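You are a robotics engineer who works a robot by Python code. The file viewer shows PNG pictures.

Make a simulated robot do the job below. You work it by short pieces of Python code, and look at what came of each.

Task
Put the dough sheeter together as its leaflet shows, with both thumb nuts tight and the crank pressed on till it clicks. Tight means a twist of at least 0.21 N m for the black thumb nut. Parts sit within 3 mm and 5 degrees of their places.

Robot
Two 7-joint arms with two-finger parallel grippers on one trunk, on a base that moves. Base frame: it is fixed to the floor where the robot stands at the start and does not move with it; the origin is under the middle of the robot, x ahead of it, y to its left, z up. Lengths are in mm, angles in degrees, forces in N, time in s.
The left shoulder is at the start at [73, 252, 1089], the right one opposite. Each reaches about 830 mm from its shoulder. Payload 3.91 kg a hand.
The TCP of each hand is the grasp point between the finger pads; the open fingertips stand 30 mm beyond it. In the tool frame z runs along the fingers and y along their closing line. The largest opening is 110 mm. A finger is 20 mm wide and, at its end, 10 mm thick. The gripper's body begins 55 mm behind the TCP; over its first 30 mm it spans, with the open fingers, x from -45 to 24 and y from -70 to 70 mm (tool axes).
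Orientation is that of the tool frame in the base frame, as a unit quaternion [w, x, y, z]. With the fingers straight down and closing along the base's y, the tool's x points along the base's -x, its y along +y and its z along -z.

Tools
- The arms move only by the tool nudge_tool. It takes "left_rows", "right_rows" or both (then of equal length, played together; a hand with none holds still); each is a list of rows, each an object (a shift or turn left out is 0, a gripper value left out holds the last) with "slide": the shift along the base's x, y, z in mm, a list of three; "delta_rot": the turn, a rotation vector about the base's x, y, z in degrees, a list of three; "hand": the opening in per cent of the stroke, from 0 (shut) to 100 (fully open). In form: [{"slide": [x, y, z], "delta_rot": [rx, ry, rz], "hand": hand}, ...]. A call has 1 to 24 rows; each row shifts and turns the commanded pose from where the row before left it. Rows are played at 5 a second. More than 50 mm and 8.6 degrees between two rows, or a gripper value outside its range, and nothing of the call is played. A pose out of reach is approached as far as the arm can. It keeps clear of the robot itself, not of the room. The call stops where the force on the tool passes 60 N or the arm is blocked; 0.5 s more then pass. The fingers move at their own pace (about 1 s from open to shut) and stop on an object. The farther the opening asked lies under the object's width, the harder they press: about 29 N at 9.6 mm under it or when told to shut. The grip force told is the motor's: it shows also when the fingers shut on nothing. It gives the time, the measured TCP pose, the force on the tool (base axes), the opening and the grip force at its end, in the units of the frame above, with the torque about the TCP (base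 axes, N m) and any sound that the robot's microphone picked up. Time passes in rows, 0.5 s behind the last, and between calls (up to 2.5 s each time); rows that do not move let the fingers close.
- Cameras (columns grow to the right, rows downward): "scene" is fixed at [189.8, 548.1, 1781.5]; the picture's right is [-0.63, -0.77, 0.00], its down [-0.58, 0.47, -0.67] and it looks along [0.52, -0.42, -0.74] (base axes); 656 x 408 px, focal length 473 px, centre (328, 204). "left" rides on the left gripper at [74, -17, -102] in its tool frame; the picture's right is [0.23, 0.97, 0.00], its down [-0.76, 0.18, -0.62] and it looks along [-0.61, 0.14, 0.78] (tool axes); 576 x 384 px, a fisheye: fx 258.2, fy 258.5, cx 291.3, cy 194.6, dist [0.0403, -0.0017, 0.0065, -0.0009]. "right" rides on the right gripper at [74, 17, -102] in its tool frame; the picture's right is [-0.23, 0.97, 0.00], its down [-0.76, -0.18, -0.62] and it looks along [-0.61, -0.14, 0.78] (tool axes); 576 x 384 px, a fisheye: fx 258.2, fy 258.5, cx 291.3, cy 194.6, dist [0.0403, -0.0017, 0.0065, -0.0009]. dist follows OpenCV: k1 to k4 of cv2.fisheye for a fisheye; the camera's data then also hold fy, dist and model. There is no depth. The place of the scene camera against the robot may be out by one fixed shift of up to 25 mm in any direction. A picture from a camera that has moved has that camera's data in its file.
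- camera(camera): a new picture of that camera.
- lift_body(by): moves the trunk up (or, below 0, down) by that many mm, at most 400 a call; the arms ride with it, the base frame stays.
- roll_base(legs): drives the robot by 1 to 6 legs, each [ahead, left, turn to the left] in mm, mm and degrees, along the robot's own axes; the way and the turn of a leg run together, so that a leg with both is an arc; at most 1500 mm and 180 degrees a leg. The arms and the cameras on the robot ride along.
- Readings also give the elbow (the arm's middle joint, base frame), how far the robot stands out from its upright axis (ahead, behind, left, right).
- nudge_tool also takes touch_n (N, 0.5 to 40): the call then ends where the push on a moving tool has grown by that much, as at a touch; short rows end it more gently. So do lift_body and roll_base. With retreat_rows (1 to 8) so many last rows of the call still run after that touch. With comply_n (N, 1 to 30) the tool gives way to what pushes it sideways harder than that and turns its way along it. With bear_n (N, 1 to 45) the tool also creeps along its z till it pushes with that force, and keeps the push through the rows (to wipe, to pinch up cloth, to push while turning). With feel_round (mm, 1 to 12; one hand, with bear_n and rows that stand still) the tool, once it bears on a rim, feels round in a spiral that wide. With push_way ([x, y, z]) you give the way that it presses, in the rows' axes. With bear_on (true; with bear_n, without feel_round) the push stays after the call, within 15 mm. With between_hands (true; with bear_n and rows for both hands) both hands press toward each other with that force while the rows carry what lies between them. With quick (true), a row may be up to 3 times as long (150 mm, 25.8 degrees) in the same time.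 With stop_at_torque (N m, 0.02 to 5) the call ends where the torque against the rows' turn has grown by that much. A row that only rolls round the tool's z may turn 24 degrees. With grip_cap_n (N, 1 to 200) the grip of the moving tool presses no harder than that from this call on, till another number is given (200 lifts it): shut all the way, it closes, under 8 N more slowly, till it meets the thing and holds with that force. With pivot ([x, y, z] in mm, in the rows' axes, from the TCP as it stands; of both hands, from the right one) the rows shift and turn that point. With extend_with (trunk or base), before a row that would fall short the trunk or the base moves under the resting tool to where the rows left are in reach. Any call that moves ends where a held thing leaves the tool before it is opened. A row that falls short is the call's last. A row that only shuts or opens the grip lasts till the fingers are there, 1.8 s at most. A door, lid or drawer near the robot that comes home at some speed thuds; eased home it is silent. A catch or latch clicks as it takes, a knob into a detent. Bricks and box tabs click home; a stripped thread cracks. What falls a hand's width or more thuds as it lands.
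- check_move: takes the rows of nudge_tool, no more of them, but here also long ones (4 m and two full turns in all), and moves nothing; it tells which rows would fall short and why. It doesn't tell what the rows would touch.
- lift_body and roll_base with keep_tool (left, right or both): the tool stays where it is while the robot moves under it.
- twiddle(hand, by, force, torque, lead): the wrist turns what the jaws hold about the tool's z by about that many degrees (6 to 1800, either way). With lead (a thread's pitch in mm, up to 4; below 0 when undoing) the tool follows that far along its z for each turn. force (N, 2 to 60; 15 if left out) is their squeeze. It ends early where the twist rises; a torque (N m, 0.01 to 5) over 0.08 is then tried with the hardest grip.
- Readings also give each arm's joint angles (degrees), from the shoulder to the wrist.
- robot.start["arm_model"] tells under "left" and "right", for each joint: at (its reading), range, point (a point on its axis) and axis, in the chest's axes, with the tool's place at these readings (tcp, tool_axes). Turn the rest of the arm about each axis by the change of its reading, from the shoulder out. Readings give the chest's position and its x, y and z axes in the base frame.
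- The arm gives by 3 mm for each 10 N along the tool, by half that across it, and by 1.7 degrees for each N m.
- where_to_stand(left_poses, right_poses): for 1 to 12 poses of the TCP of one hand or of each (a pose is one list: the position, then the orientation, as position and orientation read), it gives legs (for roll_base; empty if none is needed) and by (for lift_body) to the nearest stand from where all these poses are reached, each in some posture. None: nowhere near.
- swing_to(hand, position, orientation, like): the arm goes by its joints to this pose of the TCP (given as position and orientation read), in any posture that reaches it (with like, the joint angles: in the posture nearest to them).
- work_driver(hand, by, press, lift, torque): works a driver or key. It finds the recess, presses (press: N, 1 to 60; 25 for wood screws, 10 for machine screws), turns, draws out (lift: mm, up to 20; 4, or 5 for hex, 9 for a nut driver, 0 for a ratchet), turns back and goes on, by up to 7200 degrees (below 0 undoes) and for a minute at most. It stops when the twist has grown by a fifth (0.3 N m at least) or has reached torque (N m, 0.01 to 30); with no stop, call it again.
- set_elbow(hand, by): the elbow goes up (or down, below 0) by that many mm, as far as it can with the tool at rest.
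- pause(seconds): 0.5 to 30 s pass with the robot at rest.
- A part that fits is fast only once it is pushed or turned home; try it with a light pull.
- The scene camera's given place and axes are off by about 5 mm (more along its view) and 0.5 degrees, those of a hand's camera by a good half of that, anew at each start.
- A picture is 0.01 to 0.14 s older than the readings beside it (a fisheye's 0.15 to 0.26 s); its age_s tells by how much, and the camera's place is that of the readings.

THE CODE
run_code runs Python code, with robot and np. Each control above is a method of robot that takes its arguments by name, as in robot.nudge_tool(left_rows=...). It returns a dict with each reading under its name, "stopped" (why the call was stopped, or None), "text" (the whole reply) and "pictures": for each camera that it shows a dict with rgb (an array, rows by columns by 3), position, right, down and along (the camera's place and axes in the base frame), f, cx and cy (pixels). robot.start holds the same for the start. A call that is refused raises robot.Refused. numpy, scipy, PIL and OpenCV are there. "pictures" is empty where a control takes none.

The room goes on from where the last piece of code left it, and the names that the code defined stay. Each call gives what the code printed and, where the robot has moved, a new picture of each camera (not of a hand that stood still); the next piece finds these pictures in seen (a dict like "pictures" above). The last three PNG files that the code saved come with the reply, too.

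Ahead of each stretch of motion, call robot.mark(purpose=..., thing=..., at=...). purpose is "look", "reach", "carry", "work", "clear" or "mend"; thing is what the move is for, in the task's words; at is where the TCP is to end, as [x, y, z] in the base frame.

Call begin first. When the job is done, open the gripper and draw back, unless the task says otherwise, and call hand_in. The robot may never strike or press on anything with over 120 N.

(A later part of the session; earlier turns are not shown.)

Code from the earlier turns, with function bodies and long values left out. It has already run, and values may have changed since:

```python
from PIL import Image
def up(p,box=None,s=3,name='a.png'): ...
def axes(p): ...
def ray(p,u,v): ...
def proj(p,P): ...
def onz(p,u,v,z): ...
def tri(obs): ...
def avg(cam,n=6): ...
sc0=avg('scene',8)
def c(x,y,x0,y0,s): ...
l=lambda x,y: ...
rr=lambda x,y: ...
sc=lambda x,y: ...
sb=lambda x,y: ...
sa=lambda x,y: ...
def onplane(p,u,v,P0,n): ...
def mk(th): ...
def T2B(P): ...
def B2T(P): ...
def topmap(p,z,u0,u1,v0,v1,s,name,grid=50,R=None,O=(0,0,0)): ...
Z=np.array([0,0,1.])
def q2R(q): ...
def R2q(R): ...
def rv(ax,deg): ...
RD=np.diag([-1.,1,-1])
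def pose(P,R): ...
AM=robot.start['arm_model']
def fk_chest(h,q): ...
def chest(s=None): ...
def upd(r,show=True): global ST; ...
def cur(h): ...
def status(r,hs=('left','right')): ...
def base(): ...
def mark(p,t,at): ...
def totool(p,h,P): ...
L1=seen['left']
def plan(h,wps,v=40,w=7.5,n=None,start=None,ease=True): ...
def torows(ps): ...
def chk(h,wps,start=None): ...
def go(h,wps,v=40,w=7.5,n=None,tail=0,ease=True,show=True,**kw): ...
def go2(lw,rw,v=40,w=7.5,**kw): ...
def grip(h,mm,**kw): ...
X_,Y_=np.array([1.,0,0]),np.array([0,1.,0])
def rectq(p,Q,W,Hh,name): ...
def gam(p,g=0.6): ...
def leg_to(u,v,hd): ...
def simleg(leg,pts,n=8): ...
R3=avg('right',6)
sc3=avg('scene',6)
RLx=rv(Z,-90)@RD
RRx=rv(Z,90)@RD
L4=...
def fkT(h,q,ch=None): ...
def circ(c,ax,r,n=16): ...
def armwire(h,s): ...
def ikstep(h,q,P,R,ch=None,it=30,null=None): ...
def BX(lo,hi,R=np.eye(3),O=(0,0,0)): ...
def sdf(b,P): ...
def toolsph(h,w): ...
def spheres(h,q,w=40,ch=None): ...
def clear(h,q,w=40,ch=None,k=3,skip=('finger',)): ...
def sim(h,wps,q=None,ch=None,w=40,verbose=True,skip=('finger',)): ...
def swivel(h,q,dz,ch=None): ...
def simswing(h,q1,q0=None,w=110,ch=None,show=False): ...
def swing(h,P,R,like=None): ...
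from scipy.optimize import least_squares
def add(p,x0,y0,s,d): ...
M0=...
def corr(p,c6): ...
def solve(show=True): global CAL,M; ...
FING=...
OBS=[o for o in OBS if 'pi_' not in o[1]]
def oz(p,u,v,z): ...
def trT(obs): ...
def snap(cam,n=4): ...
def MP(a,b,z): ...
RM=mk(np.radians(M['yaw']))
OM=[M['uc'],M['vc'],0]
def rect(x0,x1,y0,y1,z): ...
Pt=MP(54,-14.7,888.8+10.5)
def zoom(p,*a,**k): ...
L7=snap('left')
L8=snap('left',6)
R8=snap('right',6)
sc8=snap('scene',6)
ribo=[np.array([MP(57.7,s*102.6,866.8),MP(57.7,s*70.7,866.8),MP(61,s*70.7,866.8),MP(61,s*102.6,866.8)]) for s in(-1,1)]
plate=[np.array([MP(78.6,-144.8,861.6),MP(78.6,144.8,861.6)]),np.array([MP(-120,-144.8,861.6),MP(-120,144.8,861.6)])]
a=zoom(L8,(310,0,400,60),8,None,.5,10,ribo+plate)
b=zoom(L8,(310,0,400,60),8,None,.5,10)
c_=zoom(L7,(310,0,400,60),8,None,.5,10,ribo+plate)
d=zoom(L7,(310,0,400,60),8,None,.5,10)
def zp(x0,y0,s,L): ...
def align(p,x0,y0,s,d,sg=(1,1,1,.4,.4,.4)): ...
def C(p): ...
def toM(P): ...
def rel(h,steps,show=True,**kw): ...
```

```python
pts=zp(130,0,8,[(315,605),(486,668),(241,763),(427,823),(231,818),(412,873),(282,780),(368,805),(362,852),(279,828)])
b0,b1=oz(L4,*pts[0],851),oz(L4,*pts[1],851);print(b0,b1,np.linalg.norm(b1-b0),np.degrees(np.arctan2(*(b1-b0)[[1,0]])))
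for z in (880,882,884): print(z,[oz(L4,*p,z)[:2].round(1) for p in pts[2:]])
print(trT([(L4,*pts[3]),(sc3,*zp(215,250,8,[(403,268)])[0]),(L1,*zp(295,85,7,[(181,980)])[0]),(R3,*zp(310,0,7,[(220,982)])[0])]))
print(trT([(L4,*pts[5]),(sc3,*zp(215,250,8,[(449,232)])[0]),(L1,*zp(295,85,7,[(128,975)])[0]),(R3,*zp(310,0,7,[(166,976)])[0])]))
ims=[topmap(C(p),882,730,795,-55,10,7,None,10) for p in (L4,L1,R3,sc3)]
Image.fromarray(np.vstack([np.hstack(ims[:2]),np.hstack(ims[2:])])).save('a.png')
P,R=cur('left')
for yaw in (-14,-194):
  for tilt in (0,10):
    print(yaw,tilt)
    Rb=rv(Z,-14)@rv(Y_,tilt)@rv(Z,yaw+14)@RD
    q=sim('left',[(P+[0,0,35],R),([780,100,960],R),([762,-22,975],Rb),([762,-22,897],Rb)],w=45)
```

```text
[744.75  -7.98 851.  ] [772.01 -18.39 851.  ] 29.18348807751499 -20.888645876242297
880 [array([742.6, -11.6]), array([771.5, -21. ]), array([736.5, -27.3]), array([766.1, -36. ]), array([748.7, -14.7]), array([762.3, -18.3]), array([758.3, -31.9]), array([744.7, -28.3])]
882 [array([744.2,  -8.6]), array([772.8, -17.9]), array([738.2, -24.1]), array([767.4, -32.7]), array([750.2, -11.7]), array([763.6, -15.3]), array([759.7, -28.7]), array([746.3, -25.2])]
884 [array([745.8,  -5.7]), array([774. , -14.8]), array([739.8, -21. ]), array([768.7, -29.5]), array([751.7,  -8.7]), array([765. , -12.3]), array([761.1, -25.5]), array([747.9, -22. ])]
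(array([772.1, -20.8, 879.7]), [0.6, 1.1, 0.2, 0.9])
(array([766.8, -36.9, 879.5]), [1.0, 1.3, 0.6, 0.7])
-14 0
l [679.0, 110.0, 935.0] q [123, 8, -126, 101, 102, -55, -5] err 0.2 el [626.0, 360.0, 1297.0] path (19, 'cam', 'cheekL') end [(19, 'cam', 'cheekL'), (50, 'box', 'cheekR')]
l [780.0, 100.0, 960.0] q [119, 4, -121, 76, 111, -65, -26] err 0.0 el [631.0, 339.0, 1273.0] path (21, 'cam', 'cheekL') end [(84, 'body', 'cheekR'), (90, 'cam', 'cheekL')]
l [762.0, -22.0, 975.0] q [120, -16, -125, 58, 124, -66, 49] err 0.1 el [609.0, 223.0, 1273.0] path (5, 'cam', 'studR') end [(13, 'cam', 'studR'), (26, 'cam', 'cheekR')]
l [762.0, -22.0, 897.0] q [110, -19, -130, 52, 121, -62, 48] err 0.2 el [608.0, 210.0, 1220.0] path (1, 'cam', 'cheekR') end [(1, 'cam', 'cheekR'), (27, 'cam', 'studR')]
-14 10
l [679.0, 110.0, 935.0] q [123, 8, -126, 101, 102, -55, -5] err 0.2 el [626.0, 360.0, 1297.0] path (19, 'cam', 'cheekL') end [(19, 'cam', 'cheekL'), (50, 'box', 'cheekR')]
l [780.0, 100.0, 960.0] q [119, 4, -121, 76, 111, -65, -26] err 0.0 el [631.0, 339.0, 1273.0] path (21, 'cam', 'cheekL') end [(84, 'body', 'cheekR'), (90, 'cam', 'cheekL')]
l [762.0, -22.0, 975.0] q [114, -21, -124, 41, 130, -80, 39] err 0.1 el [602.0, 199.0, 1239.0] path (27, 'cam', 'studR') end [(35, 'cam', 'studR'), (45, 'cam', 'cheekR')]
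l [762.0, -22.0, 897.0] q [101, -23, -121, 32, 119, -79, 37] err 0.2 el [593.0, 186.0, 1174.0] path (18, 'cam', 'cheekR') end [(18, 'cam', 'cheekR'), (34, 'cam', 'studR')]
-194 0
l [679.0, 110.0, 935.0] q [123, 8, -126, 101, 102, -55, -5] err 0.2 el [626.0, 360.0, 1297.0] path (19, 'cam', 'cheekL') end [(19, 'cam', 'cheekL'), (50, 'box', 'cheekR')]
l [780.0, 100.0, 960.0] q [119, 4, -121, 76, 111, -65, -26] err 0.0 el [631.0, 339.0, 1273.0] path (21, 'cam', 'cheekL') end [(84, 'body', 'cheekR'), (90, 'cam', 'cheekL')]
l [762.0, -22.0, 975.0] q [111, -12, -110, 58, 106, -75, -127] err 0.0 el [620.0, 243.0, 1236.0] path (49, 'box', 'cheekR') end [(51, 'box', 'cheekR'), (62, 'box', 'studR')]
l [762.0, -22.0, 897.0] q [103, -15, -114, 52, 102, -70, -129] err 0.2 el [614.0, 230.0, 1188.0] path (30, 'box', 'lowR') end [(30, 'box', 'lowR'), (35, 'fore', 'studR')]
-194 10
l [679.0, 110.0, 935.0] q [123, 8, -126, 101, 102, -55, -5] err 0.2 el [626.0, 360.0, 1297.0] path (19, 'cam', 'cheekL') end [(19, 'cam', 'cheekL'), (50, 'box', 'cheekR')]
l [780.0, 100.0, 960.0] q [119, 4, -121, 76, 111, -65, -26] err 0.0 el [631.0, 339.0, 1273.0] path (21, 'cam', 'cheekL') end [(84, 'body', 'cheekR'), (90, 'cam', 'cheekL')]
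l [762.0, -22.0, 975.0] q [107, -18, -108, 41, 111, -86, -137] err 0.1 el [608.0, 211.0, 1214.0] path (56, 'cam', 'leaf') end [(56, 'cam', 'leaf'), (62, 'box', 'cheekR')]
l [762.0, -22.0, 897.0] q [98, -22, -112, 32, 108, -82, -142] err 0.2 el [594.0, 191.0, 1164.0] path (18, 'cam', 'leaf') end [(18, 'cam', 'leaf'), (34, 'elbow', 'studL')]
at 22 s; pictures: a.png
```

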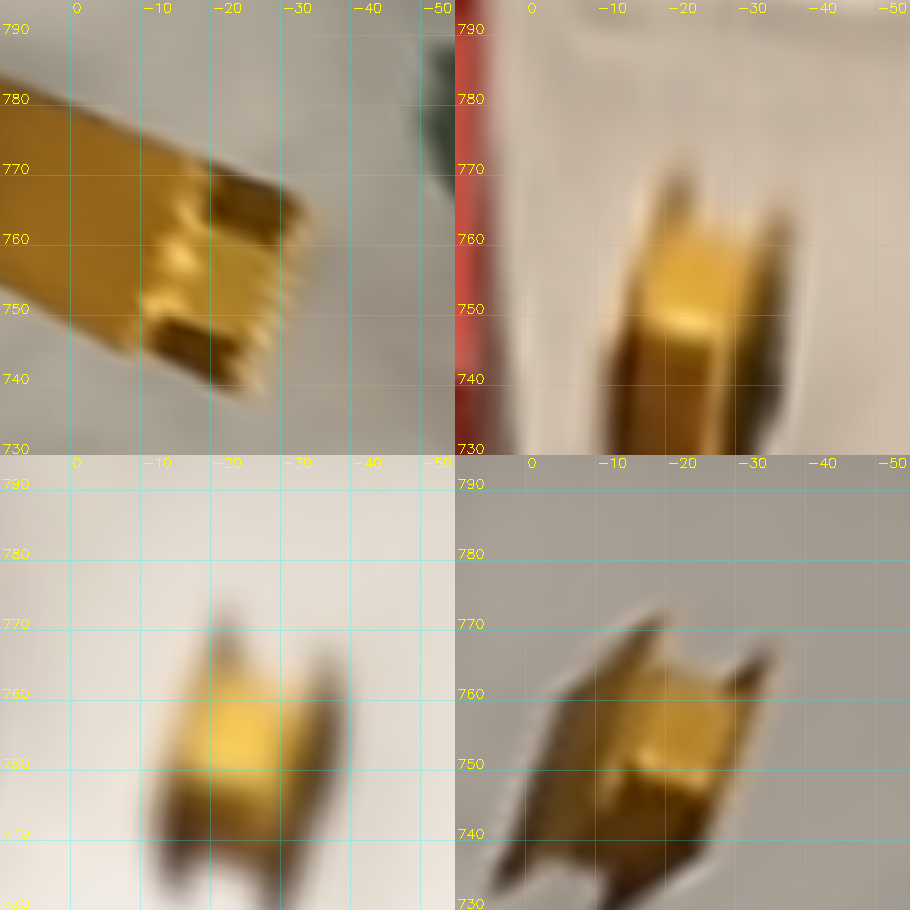

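```python
P,R=cur('left')
mark('clear','tray',P+[0,0,35])
r=grip('left',20)
Rb=rv(Z,-198)@RD
mark('reach','brass block',[754.5,-22,900])
r=go('left',[(P+[3,0,35],R,20),([770,95,960],rv(Z,-15)@R,45),([757,-15,955],Rb,45),([754.5,-22,935],Rb,45)],v=35,w=8.2)
L9=snap('left');R9=snap('right');sc9=snap('scene')
def blockwire(c,Rz,h=30,t=17,w=30):
    out=[]
    for s in(-1,1): out.append(np.array(c)+np.array([[-w/2,s*t/2,0],[w/2,s*t/2,0],[w/2,s*t/2,h],[-w/2,s*t/2,h],[-w/2,s*t/2,0]])@Rz.T)
    return out
a=zoom(L9,(240,70,360,190),6,None,.8,10,blockwire([754.5,-22,851],rv(Z,-18)));b=zoom(L9,(240,70,360,190),6,None,.8,10)
Image.fromarray(np.hstack([a,b])).save('a.png')
W=[np.array([MP(*p) for p in rect(-54,54,-99,99,881.6)])]
zoom(sc9,(220,290,380,408),7,'b.png',1,10,W);zoom(R9,(330,0,480,120),8,'c.png',1.2,10,W)
```

```text
t 22.8 stopped: None | left joints allow a turn about the tool's z of: [160.0, -180.0]
  l P [679.2 110.2 899.9] z [ 0.    0.01 -1.  ] y [1. 0. 0.] F [-0.2  0.6 -0.2] T [ 0.02 -0.02  0.03] w 20.4 g 0.1 el [ 632.  353. 1275.] q [119, 6, -128, 99, 99, -53, -4]
t 26.7 stopped: None | left joints allow a turn about the tool's z of: [40.0, -180.0]
  l P [755.2 -22.2 934.4] z [-0.01  0.   -1.  ] y [-0.31 -0.95 -0.  ] F [ 1.2 -0.1 -0.9] T [ 0.01  0.01 -0.02] w 44.4 g 0.0 el [ 618.  238. 1213.] q [108, -13, -112, 57, 103, -73, -130]
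at 27 s; pictures: scene, left, a.png, b.png, c.png
```

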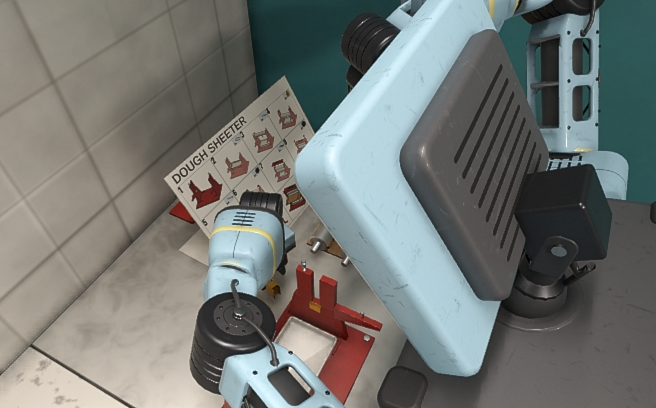

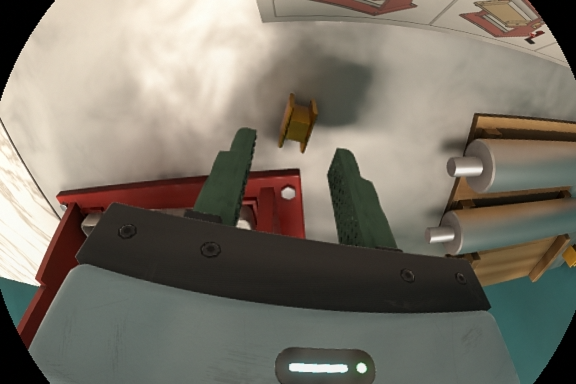

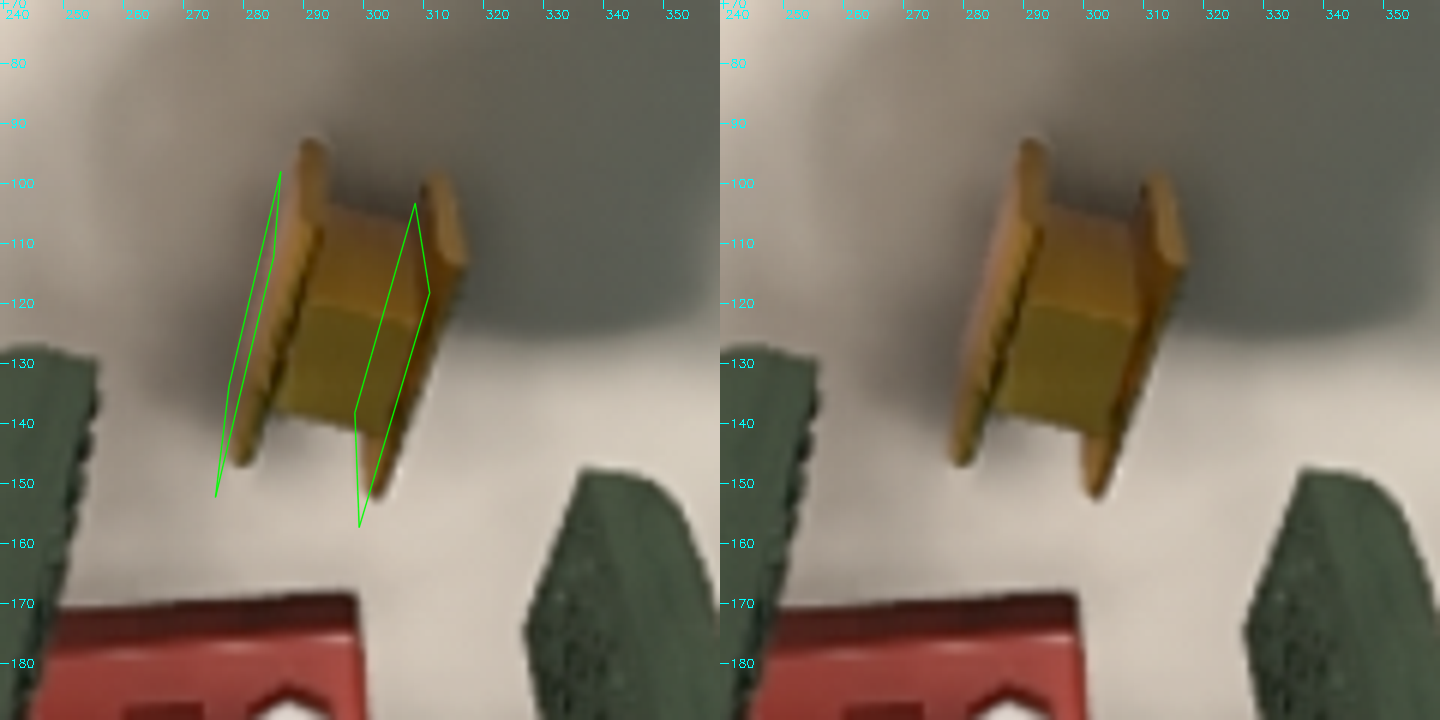

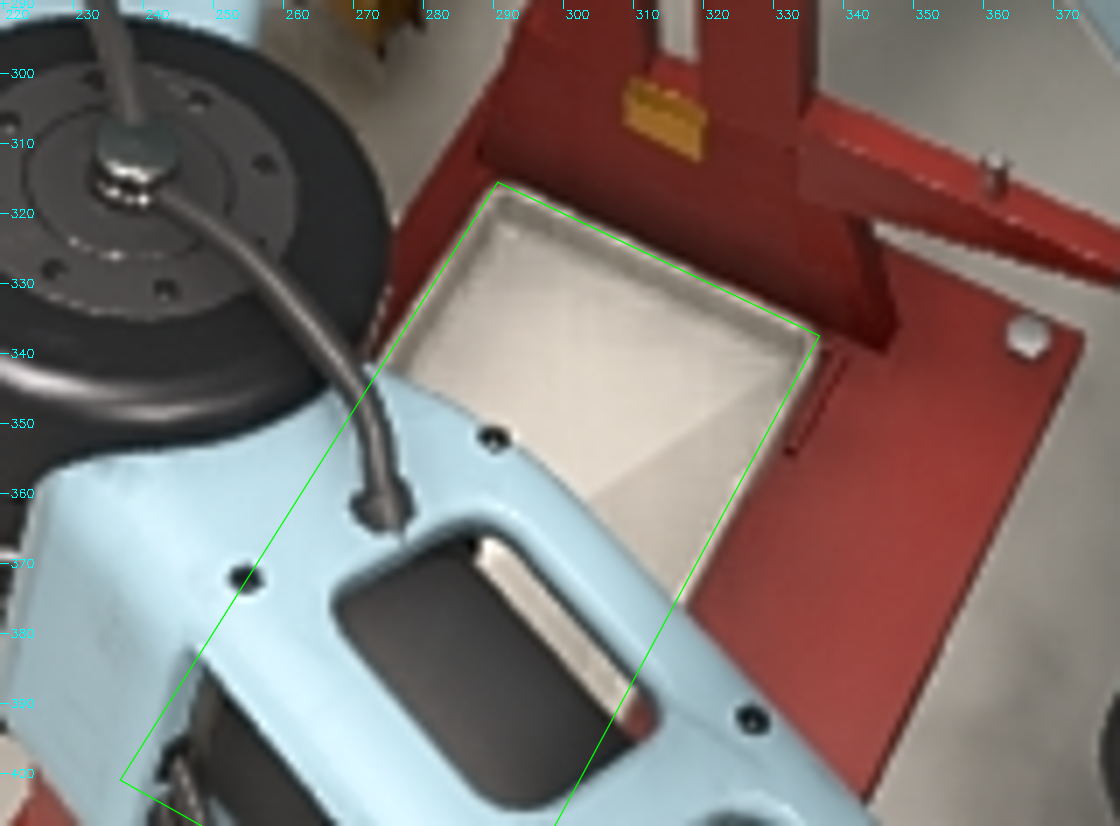

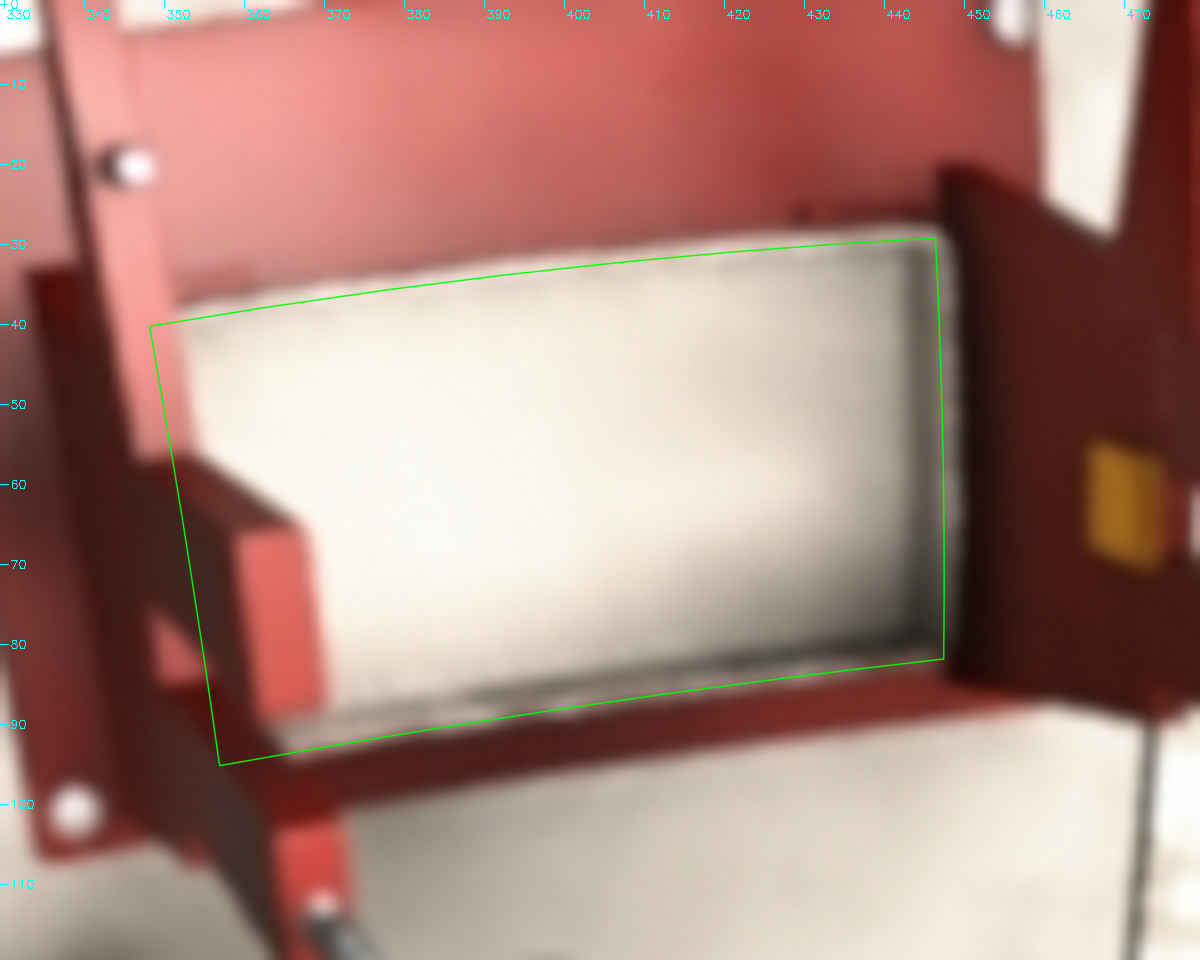

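```python
def framewire():
    m=M;out=[]
    for s in(-1,1):
        for t in(-1,1):
            out.append(np.array([MP(*p) for p in rect(t*m['sl'],t*m['po'],s*m['bi'],s*m['bo'],m['zt'])]))
            for b in (m['bi'],m['bo']): out.append(np.array([MP(t*m['sl'],s*b,m['zt']),MP(t*m['sl'],s*b,m['zs'])]))
        out.append(np.array([MP(-s*m['st'],s*m['bm'],m['zt']),MP(-s*m['st'],s*m['bm'],m['zst'])]))
        out.append(np.array([MP(m['pt'],s*m['bm'],m['za']),MP(m['pt'],s*m['bm'],m['zpt'])]))
    out.append(np.array([MP(*p) for p in rect(m['a0'],m['a1'],-m['pb'],m['pb'],m['zp'])]))
    return out
zoom(L9,(20,150,320,350),5,'a.png',.7,20,framewire())
zoom(L9,(410,100,576,300),6,'b.png',.8,10)
```

```text
at 27 s; pictures: a.png, b.png
```

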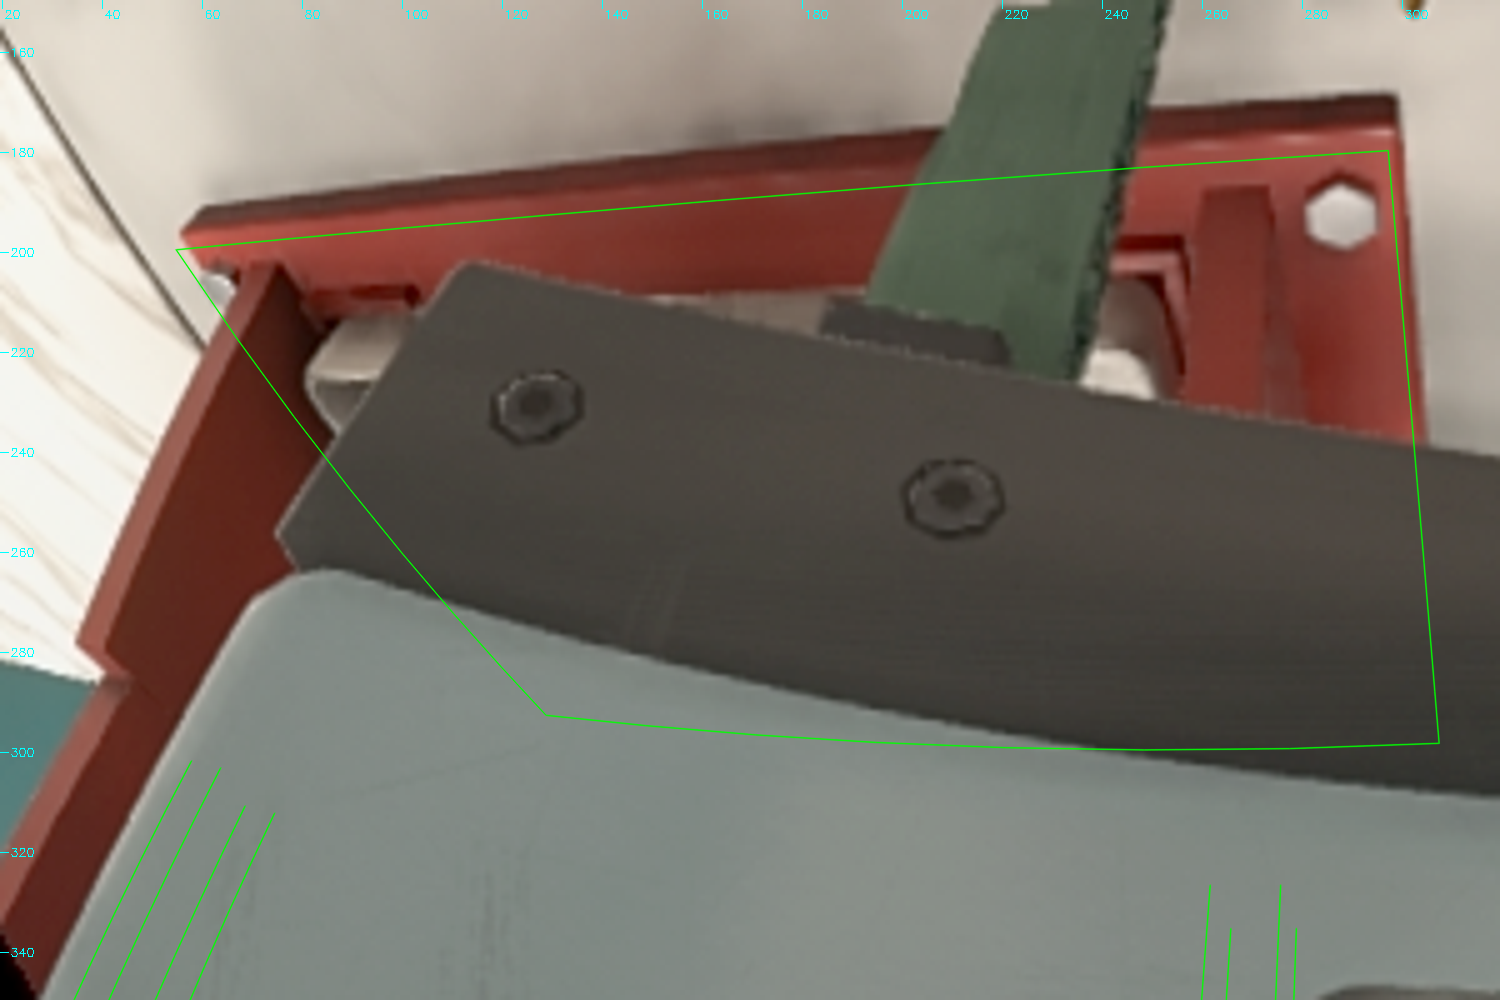

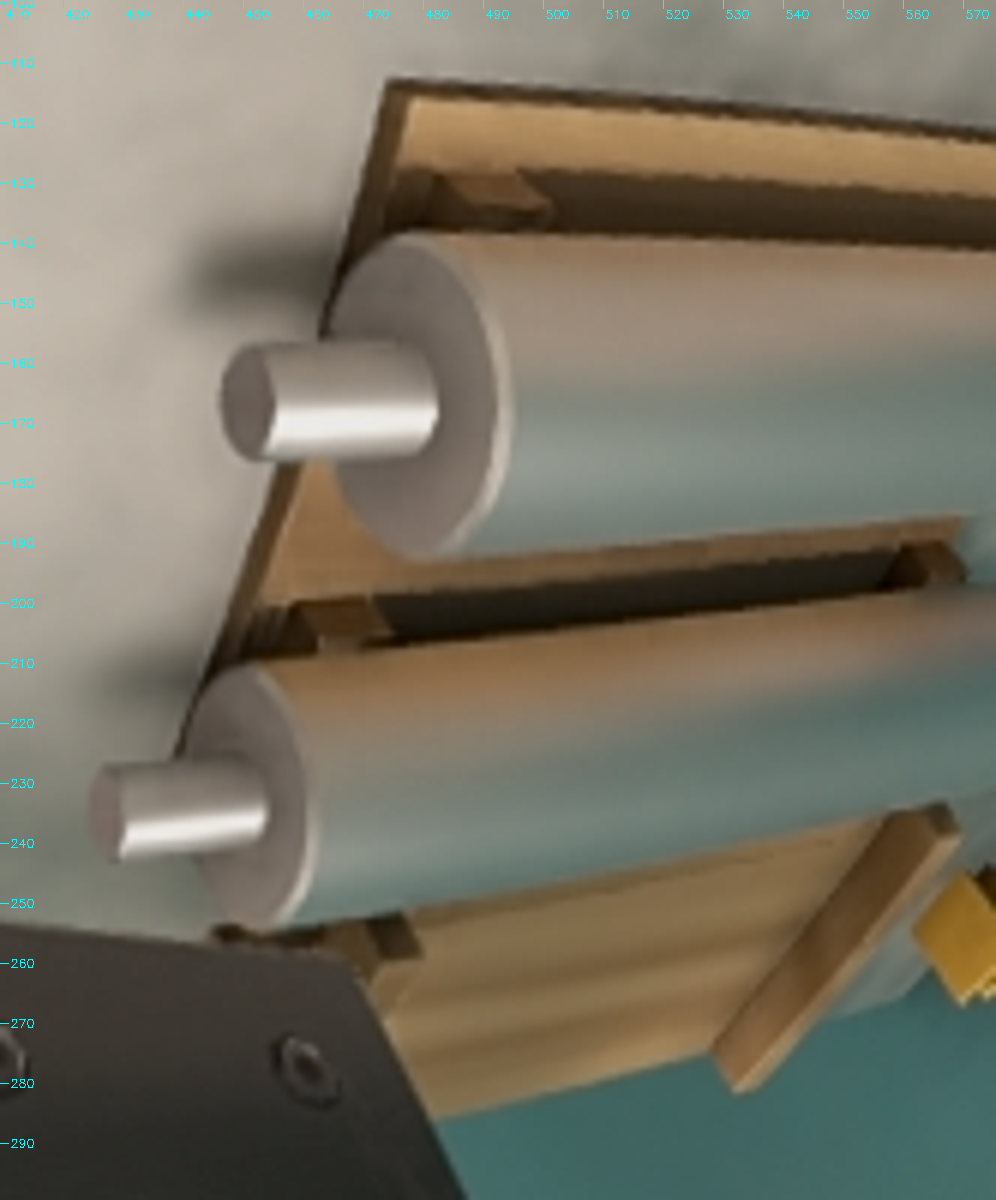

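```python
import inspect
add(L9,20,150,5,{'a1,-pb,zp':(1400,124),'a1,-pb,z0':(1397,94),'a1,pb,zp':(179,233),'a1,pb,z0':(203,207),'b1,-bb,zb':(1342,217),'ab,-bi,zp':(1200,189),'ab,-bo,zp':(1270,185),'ab,bi,zp':(279,261),'sh,bo,zs':(75,641),'sh,bi,zs':(103,647)})
def free(nm,P):
    P=toM(P)
    for k,x in zip('abz',P): M0[nm+k]=float(x)
    return f'{nm}a,{nm}b,{nm}z'
kA=free('kA',[772,-20,880]);kB=free('kB',[767,-36,880]);kC=free('kC',[743,-11,880]);kD=free('kD',[737,-27,880]);rN=free('rN',[640,-150,885]);rF=free('rF',[720,-150,885])
add(L4,130,0,8,{kA:(427,823),kB:(412,873),kC:(241,763),kD:(231,818)});add(L9,240,70,6,{kA:(305,222),kB:(468,265),kC:(229,462),kD:(383,500)})
add(sc3,215,250,8,{kA:(403,268),kB:(449,232)});add(L1,295,85,7,{kA:(183,980),kB:(126,975)});add(R3,310,0,7,{kA:(222,982),kB:(164,976)})
add(L9,410,100,6,{rF:(248,402),rN:(107,812)});add(sc0,270,180,4.5,{rF:(196,318),rN:(334,378)});add(R3,170,110,6,{rF:(652,121)});add(L4,0,30,6,{rN:(760,628)})
PSG=np.array([.6,.6,.6,.2,.2,.2])
def solve(show=True):
    global M,CAL,RM,OM
    keys=list(M0);pics=list({id(o[0]):o[0] for o in OBS if o[0]['cam']!='scene'}.values());pid={id(p):i for i,p in enumerate(pics)}
    code={k:compile('('+k+')','m','eval') for _,k,_,_ in OBS}
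    grp={}
    for i,o in enumerate(OBS): grp.setdefault(id(o[0]),[o[0],[]])[1].append(i)
    UV=np.array([o[2:] for o in OBS])
    def unpack(x):
        m=dict(zip(keys,x));m['bm']=(m['bi']+m['bo'])/2;n=len(keys)
        return m,dict(left=x[n:n+6],right=x[n+6:n+12],scene=x[n+12:n+18]),x[n+18:n+20],x[n+20:].reshape(-1,6)
    def res(x):
        m,cal,f,pp=unpack(x);Rm=mk(np.radians(m['yaw']));E=np.zeros((len(OBS),2))
        X=T2B(np.array([eval(code[o[1]],{},m) for o in OBS])@Rm.T+[m['uc'],m['vc'],0])
        for p,ii in grp.values(): E[ii]=proj(corr(p,cal[p['cam']]+(pp[pid[id(p)]] if id(p) in pid else 0)),X[ii])-UV[ii]
        out=list(E.ravel()/.45)
        for p,P,R,s,uv in FING: out+=list((proj(corr(p,cal[p['cam']]),T2B(P+R@[s[0],s[1]*(55+f[0]),30+f[1]]))-uv)/.7)
        for k,sg in (('left',[3,3,4,.3,.3,.3]),('right',[3,3,4,.3,.3,.3]),('scene',[14,14,16,.5,.5,.5])): out+=list(cal[k]/sg)
        return np.r_[out,f/[2,1],(pp/PSG).ravel()]
    s=least_squares(res,np.r_[[M.get(k,M0[k]) for k in keys],np.zeros(20+6*len(pics))].astype(float),loss='soft_l1',f_scale=1.5)
    M,CAL,f,pp=unpack(s.x);sd=np.sqrt(np.diag(np.linalg.pinv(s.jac.T@s.jac)))
    for p,a in zip(pics,pp): p['adj']=a
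    RM=mk(np.radians(M['yaw']));OM=[M['uc'],M['vc'],0]
    if show:
        print({k:round(float(M[k]),1) for k in keys},sd[:8]);print(CAL,f);print(pp)
        e=s.fun[:2*len(OBS)].reshape(-1,2)*.45;print('rms',np.sqrt((e**2).mean()),[(OBS[i][0]['cam'],OBS[i][1],e[i].round(1)) for i in np.where(np.abs(e).max(1)>1.2)[0]])
solve()
for k in (kA,kB,kC,kD,rN,rF): print(k,MP(*eval(k,{},M)))
def raw(p): return {k:v for k,v in p.items() if k!='adj'}
cs=np.array([oz(raw(L9),*uv,M['kAz']) for uv in zp(240,70,6,[(305,222),(468,265),(229,462),(383,500)])]);print(cs,cs.mean(0))
```

```text
{'uc': 626.1, 'vc': 121.2, 'yaw': 0.4, 'po': 40.0, 'sl': 9.7, 'bi': 111.3, 'bo': 122.4, 'zt': 1047.7, 'st': 25.8, 'zst': 1073.6, 'ab': 69.4, 'zp': 861.3, 'sh': 49.8, 'zs': 956.5, 'a0': -119.8, 'a1': 79.2, 'pb': 145.1, 'z0': 850.6, 'ro': 60.8, 'ri': 57.6, 'rb': 70.5, 'rbi': 102.5, 'zr': 866.5, 'b0': -105.8, 'b1': 64.7, 'bb': 134.7, 'zb': 865.8, 'aa': -135.2, 'za': 972.1, 'zar': 972.4, 'pt': -95.4, 'zpt': 988.5, 'kAa': 145.4, 'kAb': -144.0, 'kAz': 880.0, 'kBa': 139.2, 'kBb': -160.9, 'kBz': 879.6, 'kCa': 118.1, 'kCb': -132.9, 'kCz': 881.7, 'kDa': 111.2, 'kDb': -150.0, 'kDz': 880.8, 'rNa': 11.6, 'rNb': -268.8, 'rNz': 879.7, 'rFa': 92.1, 'rFb': -269.0, 'rFz': 879.4} [0.58 0.59 0.12 0.18 0.19 0.3  0.31 1.21]
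{'left': array([-0.97,  0.66,  1.07, -0.2 ,  0.01,  0.25]), 'right': array([ 1.8 , -1.16,  2.79,  0.15, -0.01, -0.02]), 'scene': array([ 4.96,  3.48,  4.51, -0.24, -0.11,  0.37])} [ 2.23 -0.41]
[[ 0.59  0.09 -0.06  0.02 -0.26  0.3 ]
 [ 0.2   0.05 -0.04  0.03 -0.15 -0.07]
 [-0.06  0.32  0.32  0.05  0.16  0.13]
 [-0.11  0.05  0.72 -0.06  0.01 -0.11]
 [-0.13 -0.67 -0.62 -0.21  0.05 -0.04]
 [-0.19 -0.06 -0.09  0.04  0.08  0.07]
 [-0.16  0.73  0.11  0.28  0.06 -0.04]]
rms 0.33434081071300553 [('left', 'po,bo,zt', array([ 0.6, -1.4]))]
kAa,kAb,kAz [772.54 -21.74 880.04]
kBa,kBb,kBz [766.47 -38.72 879.6 ]
kCa,kCb,kCz [745.15 -10.87 881.74]
kDa,kDb,kDz [738.35 -28.01 880.83]
rNa,rNb,rNz [ 639.65 -147.5   879.67]
rFa,rFb,rFz [ 720.13 -147.12  879.38]
[[774.15 -22.16 880.04]
 [768.14 -39.07 880.04]
 [746.14 -11.19 880.04]
 [739.83 -28.43 880.04]] [757.06 -25.21 880.04]
at 27 s; pictures: none, as the robot has not moved
```

```python
Rb=rv(Z,-201)@RD
r=go('left',[([756.8,-25.1,915],Rb,34),([756.8,-25.1,899],Rb,34)],v=14)
r=grip('left',0)
La=snap('left')
RLb=RM@rv(Z,180)@RD
wp=[([765,-15,1000],Rb),([775,120,1100],rv(Z,-190)@RD),([705,290,1118],RLb)]
q=sim('left',wp,w=18)
zoom(La,(230,90,370,220),7,'a.png',.7,10)
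def ikall(h,P,R,ch=None,n=60,w=60,seed=0,skip=('finger',)):
    rs=np.random.RandomState(seed);rg=np.array(AM[h]['range']);out=[]
    for i in range(n):
        q,e=ikstep(h,rg[:,0]+rs.rand(7)*(rg[:,1]-rg[:,0]),np.array(P,float),R,ch,60)
        if e<.5 and all(np.abs(q-o).max()>12 for o in out): out.append(q)
    out.sort(key=lambda q:fkT(h,q,ch)[2][3][2])
    for q in out: print(q.round().astype(int).tolist(),'el',fkT(h,q,ch)[2][3].round(),clear(h,q,w,ch,2,skip))
    return out
o=ikall('right',[641,-279,980],RRx)
```

```text
t 27.9 stopped: None | left joints allow a turn about the tool's z of: [30.0, -180.0]
  l P [757.5 -25.  901.1] z [-0.  0. -1.] y [-0.36 -0.93 -0.  ] F [-0.4 -1.6  0. ] T [ 0.02  0.04 -0.03] w 33.6 g 0.1 el [ 613.  233. 1187.] q [103, -14, -113, 53, 101, -71, -134]
t 28.7 stopped: None | left joints allow a turn about the tool's z of: [30.0, -180.0]
  l P [757.5 -24.8 901. ] z [-0.  0. -1.] y [-0.36 -0.93 -0.  ] F [-0.1  0.   0.4] T [ 0.01 -0.01  0.04] w 17.8 g 29.2 el [ 613.  233. 1187.] q [103, -14, -113, 53, 101, -71, -134]
l [765.0, -15.0, 1000.0] q [113, -10, -107, 59, 105, -78, -134] err 0.1 el [622.0, 252.0, 1247.0] path (30, 'box', 'lowR') end [(51, 'box', 'cheekR'), (60, 'box', 'studR')]
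l [775.0, 120.0, 1100.0] q [125, 13, -105, 80, 110, -83, -125] err 0.2 el [618.0, 384.0, 1317.0] path (52, 'box', 'cheekR') end [(132, 'body', 'studR'), (143, 'body', 'cheekR')]
l [705.0, 290.0, 1118.0] q [133, 44, -108, 110, 108, -84, -117] err 0.0 el [539.0, 550.0, 1328.0] path (119, 'box', 'studL') end [(120, 'box', 'studL'), (125, 'body', 'cheekL')]
[40, 56, -17, 121, -113, 114, 128] el [ 400. -433. 1053.] [(63, 'elbow', 'side'), (129, 'body', 'rollers')]
[41, 57, -18, 121, 68, -113, -51] el [ 400. -436. 1058.] [(60, 'elbow', 'side'), (129, 'body', 'rollers')]
[101, 75, -93, 121, 84, -84, -44] el [ 407. -477. 1207.] [(18, 'elbow', 'side'), (129, 'body', 'rollers')]
[109, 75, -102, 121, -94, 81, 136] el [ 409. -477. 1218.] [(19, 'elbow', 'side'), (129, 'body', 'rollers')]
[-66, 105, 72, 121, -94, 80, 136] el [ 410. -476. 1225.] [(19, 'elbow', 'side'), (129, 'body', 'rollers')]
[144, 68, -143, 121, -88, 68, 136] el [ 423. -465. 1285.] [(31, 'elbow', 'side'), (129, 'body', 'rollers')]
[146, 67, -147, 121, 93, -66, -44] el [ 425. -462. 1293.] [(34, 'elbow', 'side'), (128, 'body', 'rollers')]
[-31, 115, 30, 121, 94, -64, -44] el [ 428. -458. 1303.] [(38, 'elbow', 'side'), (129, 'body', 'rollers')]
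[-27, 119, 23, 121, -83, 59, 136] el [ 434. -448. 1325.] [(48, 'elbow', 'side'), (128, 'body', 'rollers')]
[-20, 134, 7, 121, -72, 43, 131] el [ 460. -399. 1389.] [(96, 'elbow', 'side'), (128, 'body', 'rollers')]
[-20, 139, 4, 121, 113, -38, -52] el [ 469. -379. 1406.] [(116, 'elbow', 'side'), (129, 'body', 'rollers')]
[146, -14, 147, 121, -113, -37, -165] el [ 565.  -98. 1408.] [(128, 'body', 'rollers'), (177, 'cam', 'side')]
[146, -14, 147, 121, 66, 37, 15] el [ 565.  -99. 1409.] [(129, 'body', 'rollers'), (177, 'cam', 'side')]
[-19, 146, -1, 121, -59, 31, 122] el [ 482. -350. 1425.] [(129, 'body', 'rollers'), (146, 'elbow', 'side')]
at 29 s; pictures: scene, left, a.png
```

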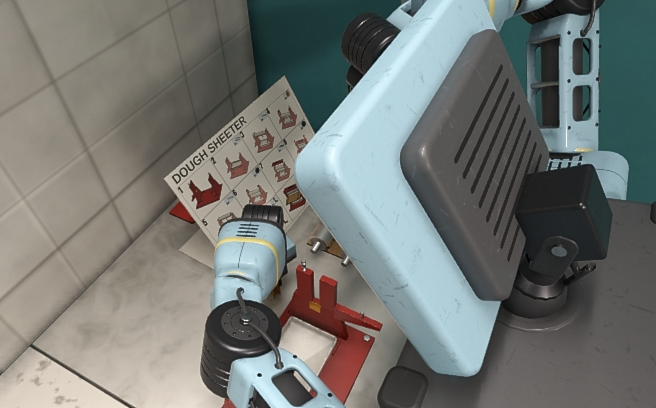

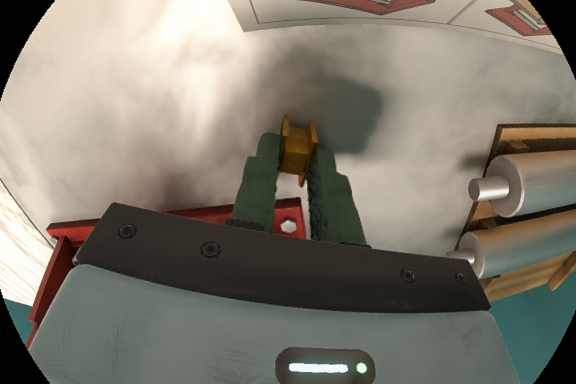

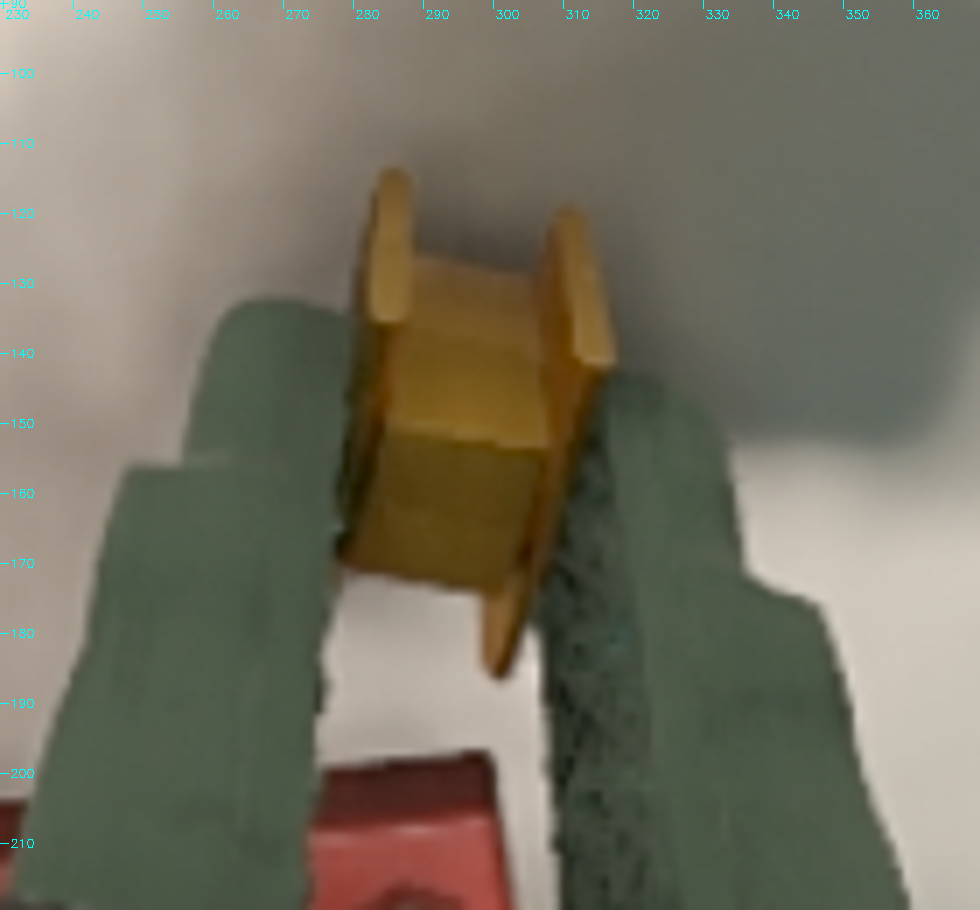

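```python
mark('carry','brass block',wp[-1][0])
r=go('left',wp,v=45)
Lb=snap('left')
def chest_at(u,v,hd,x=16.6,z=1224.9,pitch=16.57):
    Rb_=mk(np.radians(hd+23.4));return (T2B([u,v,0])+Rb_@[x,0,z],Rb_@rv(Y_,pitch))
def tl(yaw,t): return rv(Z,yaw)@rv(X_,-t)@RLx
keys=dict(rN=([640,-279,897],RRx),rF=([720,-279,897],RRx),place=([626,121,980],RRx),placeHi=([626,121,1120],RRx),br=([505,-523,898],tl(0,22)),b2=([577,-521,895],tl(0,22)),b1=([858,-509,895],tl(28,22)),slotR=([626,4,1100],RD),regrip=([540,-100,900],RRx))
def fam(h,P,R,ch,w=50):
    s=1 if h=='right' else 1
    out=[]
    for q0 in ([90,40,-90,90,90,-80,0],[70,40,-70,90,70,-80,90],[70,40,-70,90,70,-80,-90]):
        q,e=ikstep(h,q0,np.array(P,float),R,ch,80)
        if e<.5: break
    else: return None
    return [swivel(h,q,dz,ch) for dz in(-300,-50,0,50,300)]
for st in [(262,88,0),(300,160,0),(330,160,0),(280,160,15)]:
    ch=chest_at(*st);print(st)
    for k,(P,R) in keys.items():
        f=fam('right',P,R,ch)
        if f is None: print('  ',k,'no');continue
        print('  ',k,f[2].round().astype(int).tolist(),[(int(fkT('right',q,ch)[2][3][2]),)+clear('right',q,50,ch,1)[0] for q in f[::2]],int(min(fkT('right',q,ch)[2][3][1] for q in f)))
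zoom(Lb,(150,60,450,260),5,'a.png',.8,20,framewire())
```

```text
t 31.6 stopped: None | left joints allow a turn about the tool's z of: [50.0, -300.0]
  l P [ 701.7  291.8 1117.9] z [ 0.01 -0.   -1.  ] y [ 0. -1.  0.] F [-0.8  0.6 -1.3] T [-0.01 -0.01 -0.02] w 17.8 g 29.0 el [ 535.  550. 1333.] q [135, 44, -110, 111, 108, -83, -117]
(262, 88, 0)
   rN [90, 73, -95, 117, 75, -74, -43] [(975, 45, 'body', 'rollers'), (1180, 22, 'elbow', 'side'), (1267, 43, 'elbow', 'side')] -473
   rF [92, 62, -93, 100, 80, -75, -50] [(978, 46, 'body', 'rollers'), (1170, 46, 'body', 'rollers'), (1282, 46, 'body', 'rollers')] -444
   place [100, 9, -92, 105, 83, -89, 6] [(1055, -11, 'fore', 'studR'), (1179, 32, 'cam', 'cheekR'), (1423, 32, 'cam', 'cheekR')] -187
   placeHi [113, 8, -81, 103, 99, -98, 6] [(1183, 121, 'fore', 'studR'), (1260, 124, 'box', 'studL'), (1490, 124, 'box', 'studL')] -187
   br [82, 104, -98, 118, 57, -67, 116] [(996, 17, 'box', 'side'), (1238, 2, 'elbow', 'side'), (1376, 17, 'box', 'side')] -493
   b2 [83, 93, -94, 108, 60, -71, 115] [(1187, 0, 'elbow', 'side'), (1212, -1, 'elbow', 'side'), (1363, 19, 'box', 'side')] -497
   b1 [90, 48, -88, 44, 69, -64, 65] [(1052, -1, 'body', 'leaf'), (1150, -1, 'body', 'leaf'), (1213, -1, 'body', 'leaf')] -393
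   slotR [111, 29, -82, 119, 99, -97, 91] [(1162, 80, 'body', 'studR'), (1248, 80, 'body', 'studR'), (1505, 80, 'body', 'studR')] -302
   regrip [89, 51, -101, 139, 64, -83, 1] [(978, 50, 'box', 'armR'), (1142, 50, 'box', 'armR'), (1311, 50, 'box', 'armR')] -405
(300, 160, 0)
   rN [88, 85, -95, 118, 77, -70, -55] [(976, 45, 'body', 'rollers'), (1198, 46, 'body', 'rollers'), (1227, 46, 'body', 'rollers')] -421
   rF [90, 73, -93, 103, 81, -73, -59] [(977, 45, 'body', 'rollers'), (1182, 46, 'body', 'rollers'), (1262, 46, 'body', 'rollers')] -402
   place [99, 22, -92, 122, 82, -89, 11] [(1051, -16, 'fore', 'studR'), (1177, 32, 'cam', 'cheekR'), (1449, 32, 'cam', 'cheekR')] -186
   placeHi [113, 21, -79, 120, 102, -98, 11] [(1180, 120, 'fore', 'studR'), (1260, 124, 'box', 'studL'), (1507, 124, 'box', 'studL')] -187
   br [83, 110, -101, 108, 61, -58, 103] [(990, 17, 'box', 'side'), (1249, 17, 'box', 'side'), (1366, 17, 'box', 'side')] -414
   b2 [83, 99, -96, 100, 63, -63, 103] [(1050, 19, 'box', 'side'), (1226, 19, 'box', 'side'), (1353, 19, 'box', 'side')] -425
   b1 [88, 54, -87, 40, 73, -61, 55] [(1062, -1, 'body', 'leaf'), (1152, -1, 'body', 'leaf'), (1206, -1, 'body', 'leaf')] -344
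   slotR [112, 44, -81, 132, 101, -97, 90] [(1157, 80, 'body', 'studR'), (1247, 80, 'body', 'studR'), (1492, 80, 'body', 'studR')] -301
   regrip no
(330, 160, 0)
   rN [87, 90, -96, 123, 75, -69, -53] [(1205, 46, 'body', 'rollers'), (1205, 46, 'body', 'rollers'), (1205, 46, 'body', 'rollers')] -424
   rF [89, 78, -94, 109, 80, -72, -57] [(977, 46, 'body', 'rollers'), (1188, 46, 'body', 'rollers'), (1252, 46, 'body', 'rollers')] -411
   place [99, 21, -93, 127, 81, -90, 16] [(1051, -19, 'fore', 'studR'), (1173, 32, 'cam', 'cheekR'), (1459, 32, 'cam', 'cheekR')] -182
   placeHi [113, 20, -78, 125, 103, -98, 17] [(1179, 121, 'fore', 'studR'), (1262, 124, 'box', 'studL'), (1508, 124, 'box', 'studL')] -184
   br [83, 114, -104, 111, 59, -55, 102] [(975, 17, 'box', 'side'), (1257, 17, 'box', 'side'), (1369, 17, 'box', 'side')] -409
   b2 [82, 104, -98, 104, 62, -61, 104] [(1018, 19, 'box', 'side'), (1236, 19, 'box', 'side'), (1358, 19, 'box', 'side')] -422
   b1 [87, 62, -88, 54, 71, -61, 61] [(1027, -1, 'body', 'leaf'), (1160, -1, 'body', 'leaf'), (1226, -1, 'body', 'leaf')] -371
   slotR [112, 44, -80, 138, 103, -96, 95] [(1158, 80, 'body', 'studR'), (1249, 80, 'body', 'studR'), (1486, 80, 'body', 'studR')] -304
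   regrip no
(280, 160, 15)
   rN [84, 106, -99, 123, 78, -61, -55] [(986, 45, 'body', 'rollers'), (1240, 46, 'body', 'rollers'), (1391, 45, 'body', 'rollers')] -407
   rF [86, 95, -95, 110, 83, -66, -59] [(1172, 45, 'body', 'rollers'), (1216, 46, 'body', 'rollers'), (1377, 45, 'body', 'rollers')] -397
   place [99, 38, -92, 132, 81, -89, 18] [(1051, -18, 'fore', 'studR'), (1179, 32, 'cam', 'cheekR'), (1428, 32, 'cam', 'cheekR')] -179
   placeHi [113, 38, -79, 130, 104, -98, 19] [(1177, 117, 'upper', 'studR'), (1258, 124, 'box', 'studL'), (1496, 124, 'box', 'studL')] -182
   br [85, 128, -112, 108, 62, -49, 101] [(1070, 17, 'box', 'side'), (1277, 17, 'box', 'side'), (1366, 17, 'box', 'side')] -388
   b2 [84, 118, -108, 102, 66, -53, 103] [(981, 19, 'box', 'side'), (1260, 19, 'box', 'side'), (1355, 19, 'box', 'side')] -403
   b1 [84, 78, -91, 54, 80, -55, 60] [(1028, -1, 'body', 'leaf'), (1180, -1, 'body', 'leaf'), (1218, -1, 'body', 'leaf')] -359
   slotR [112, 63, -79, 142, 104, -98, 95] [(1156, 80, 'body', 'studR'), (1241, 80, 'body', 'studR'), (1416, 80, 'body', 'studR')] -304
   regrip no
at 32 s; pictures: scene, left, a.png
```

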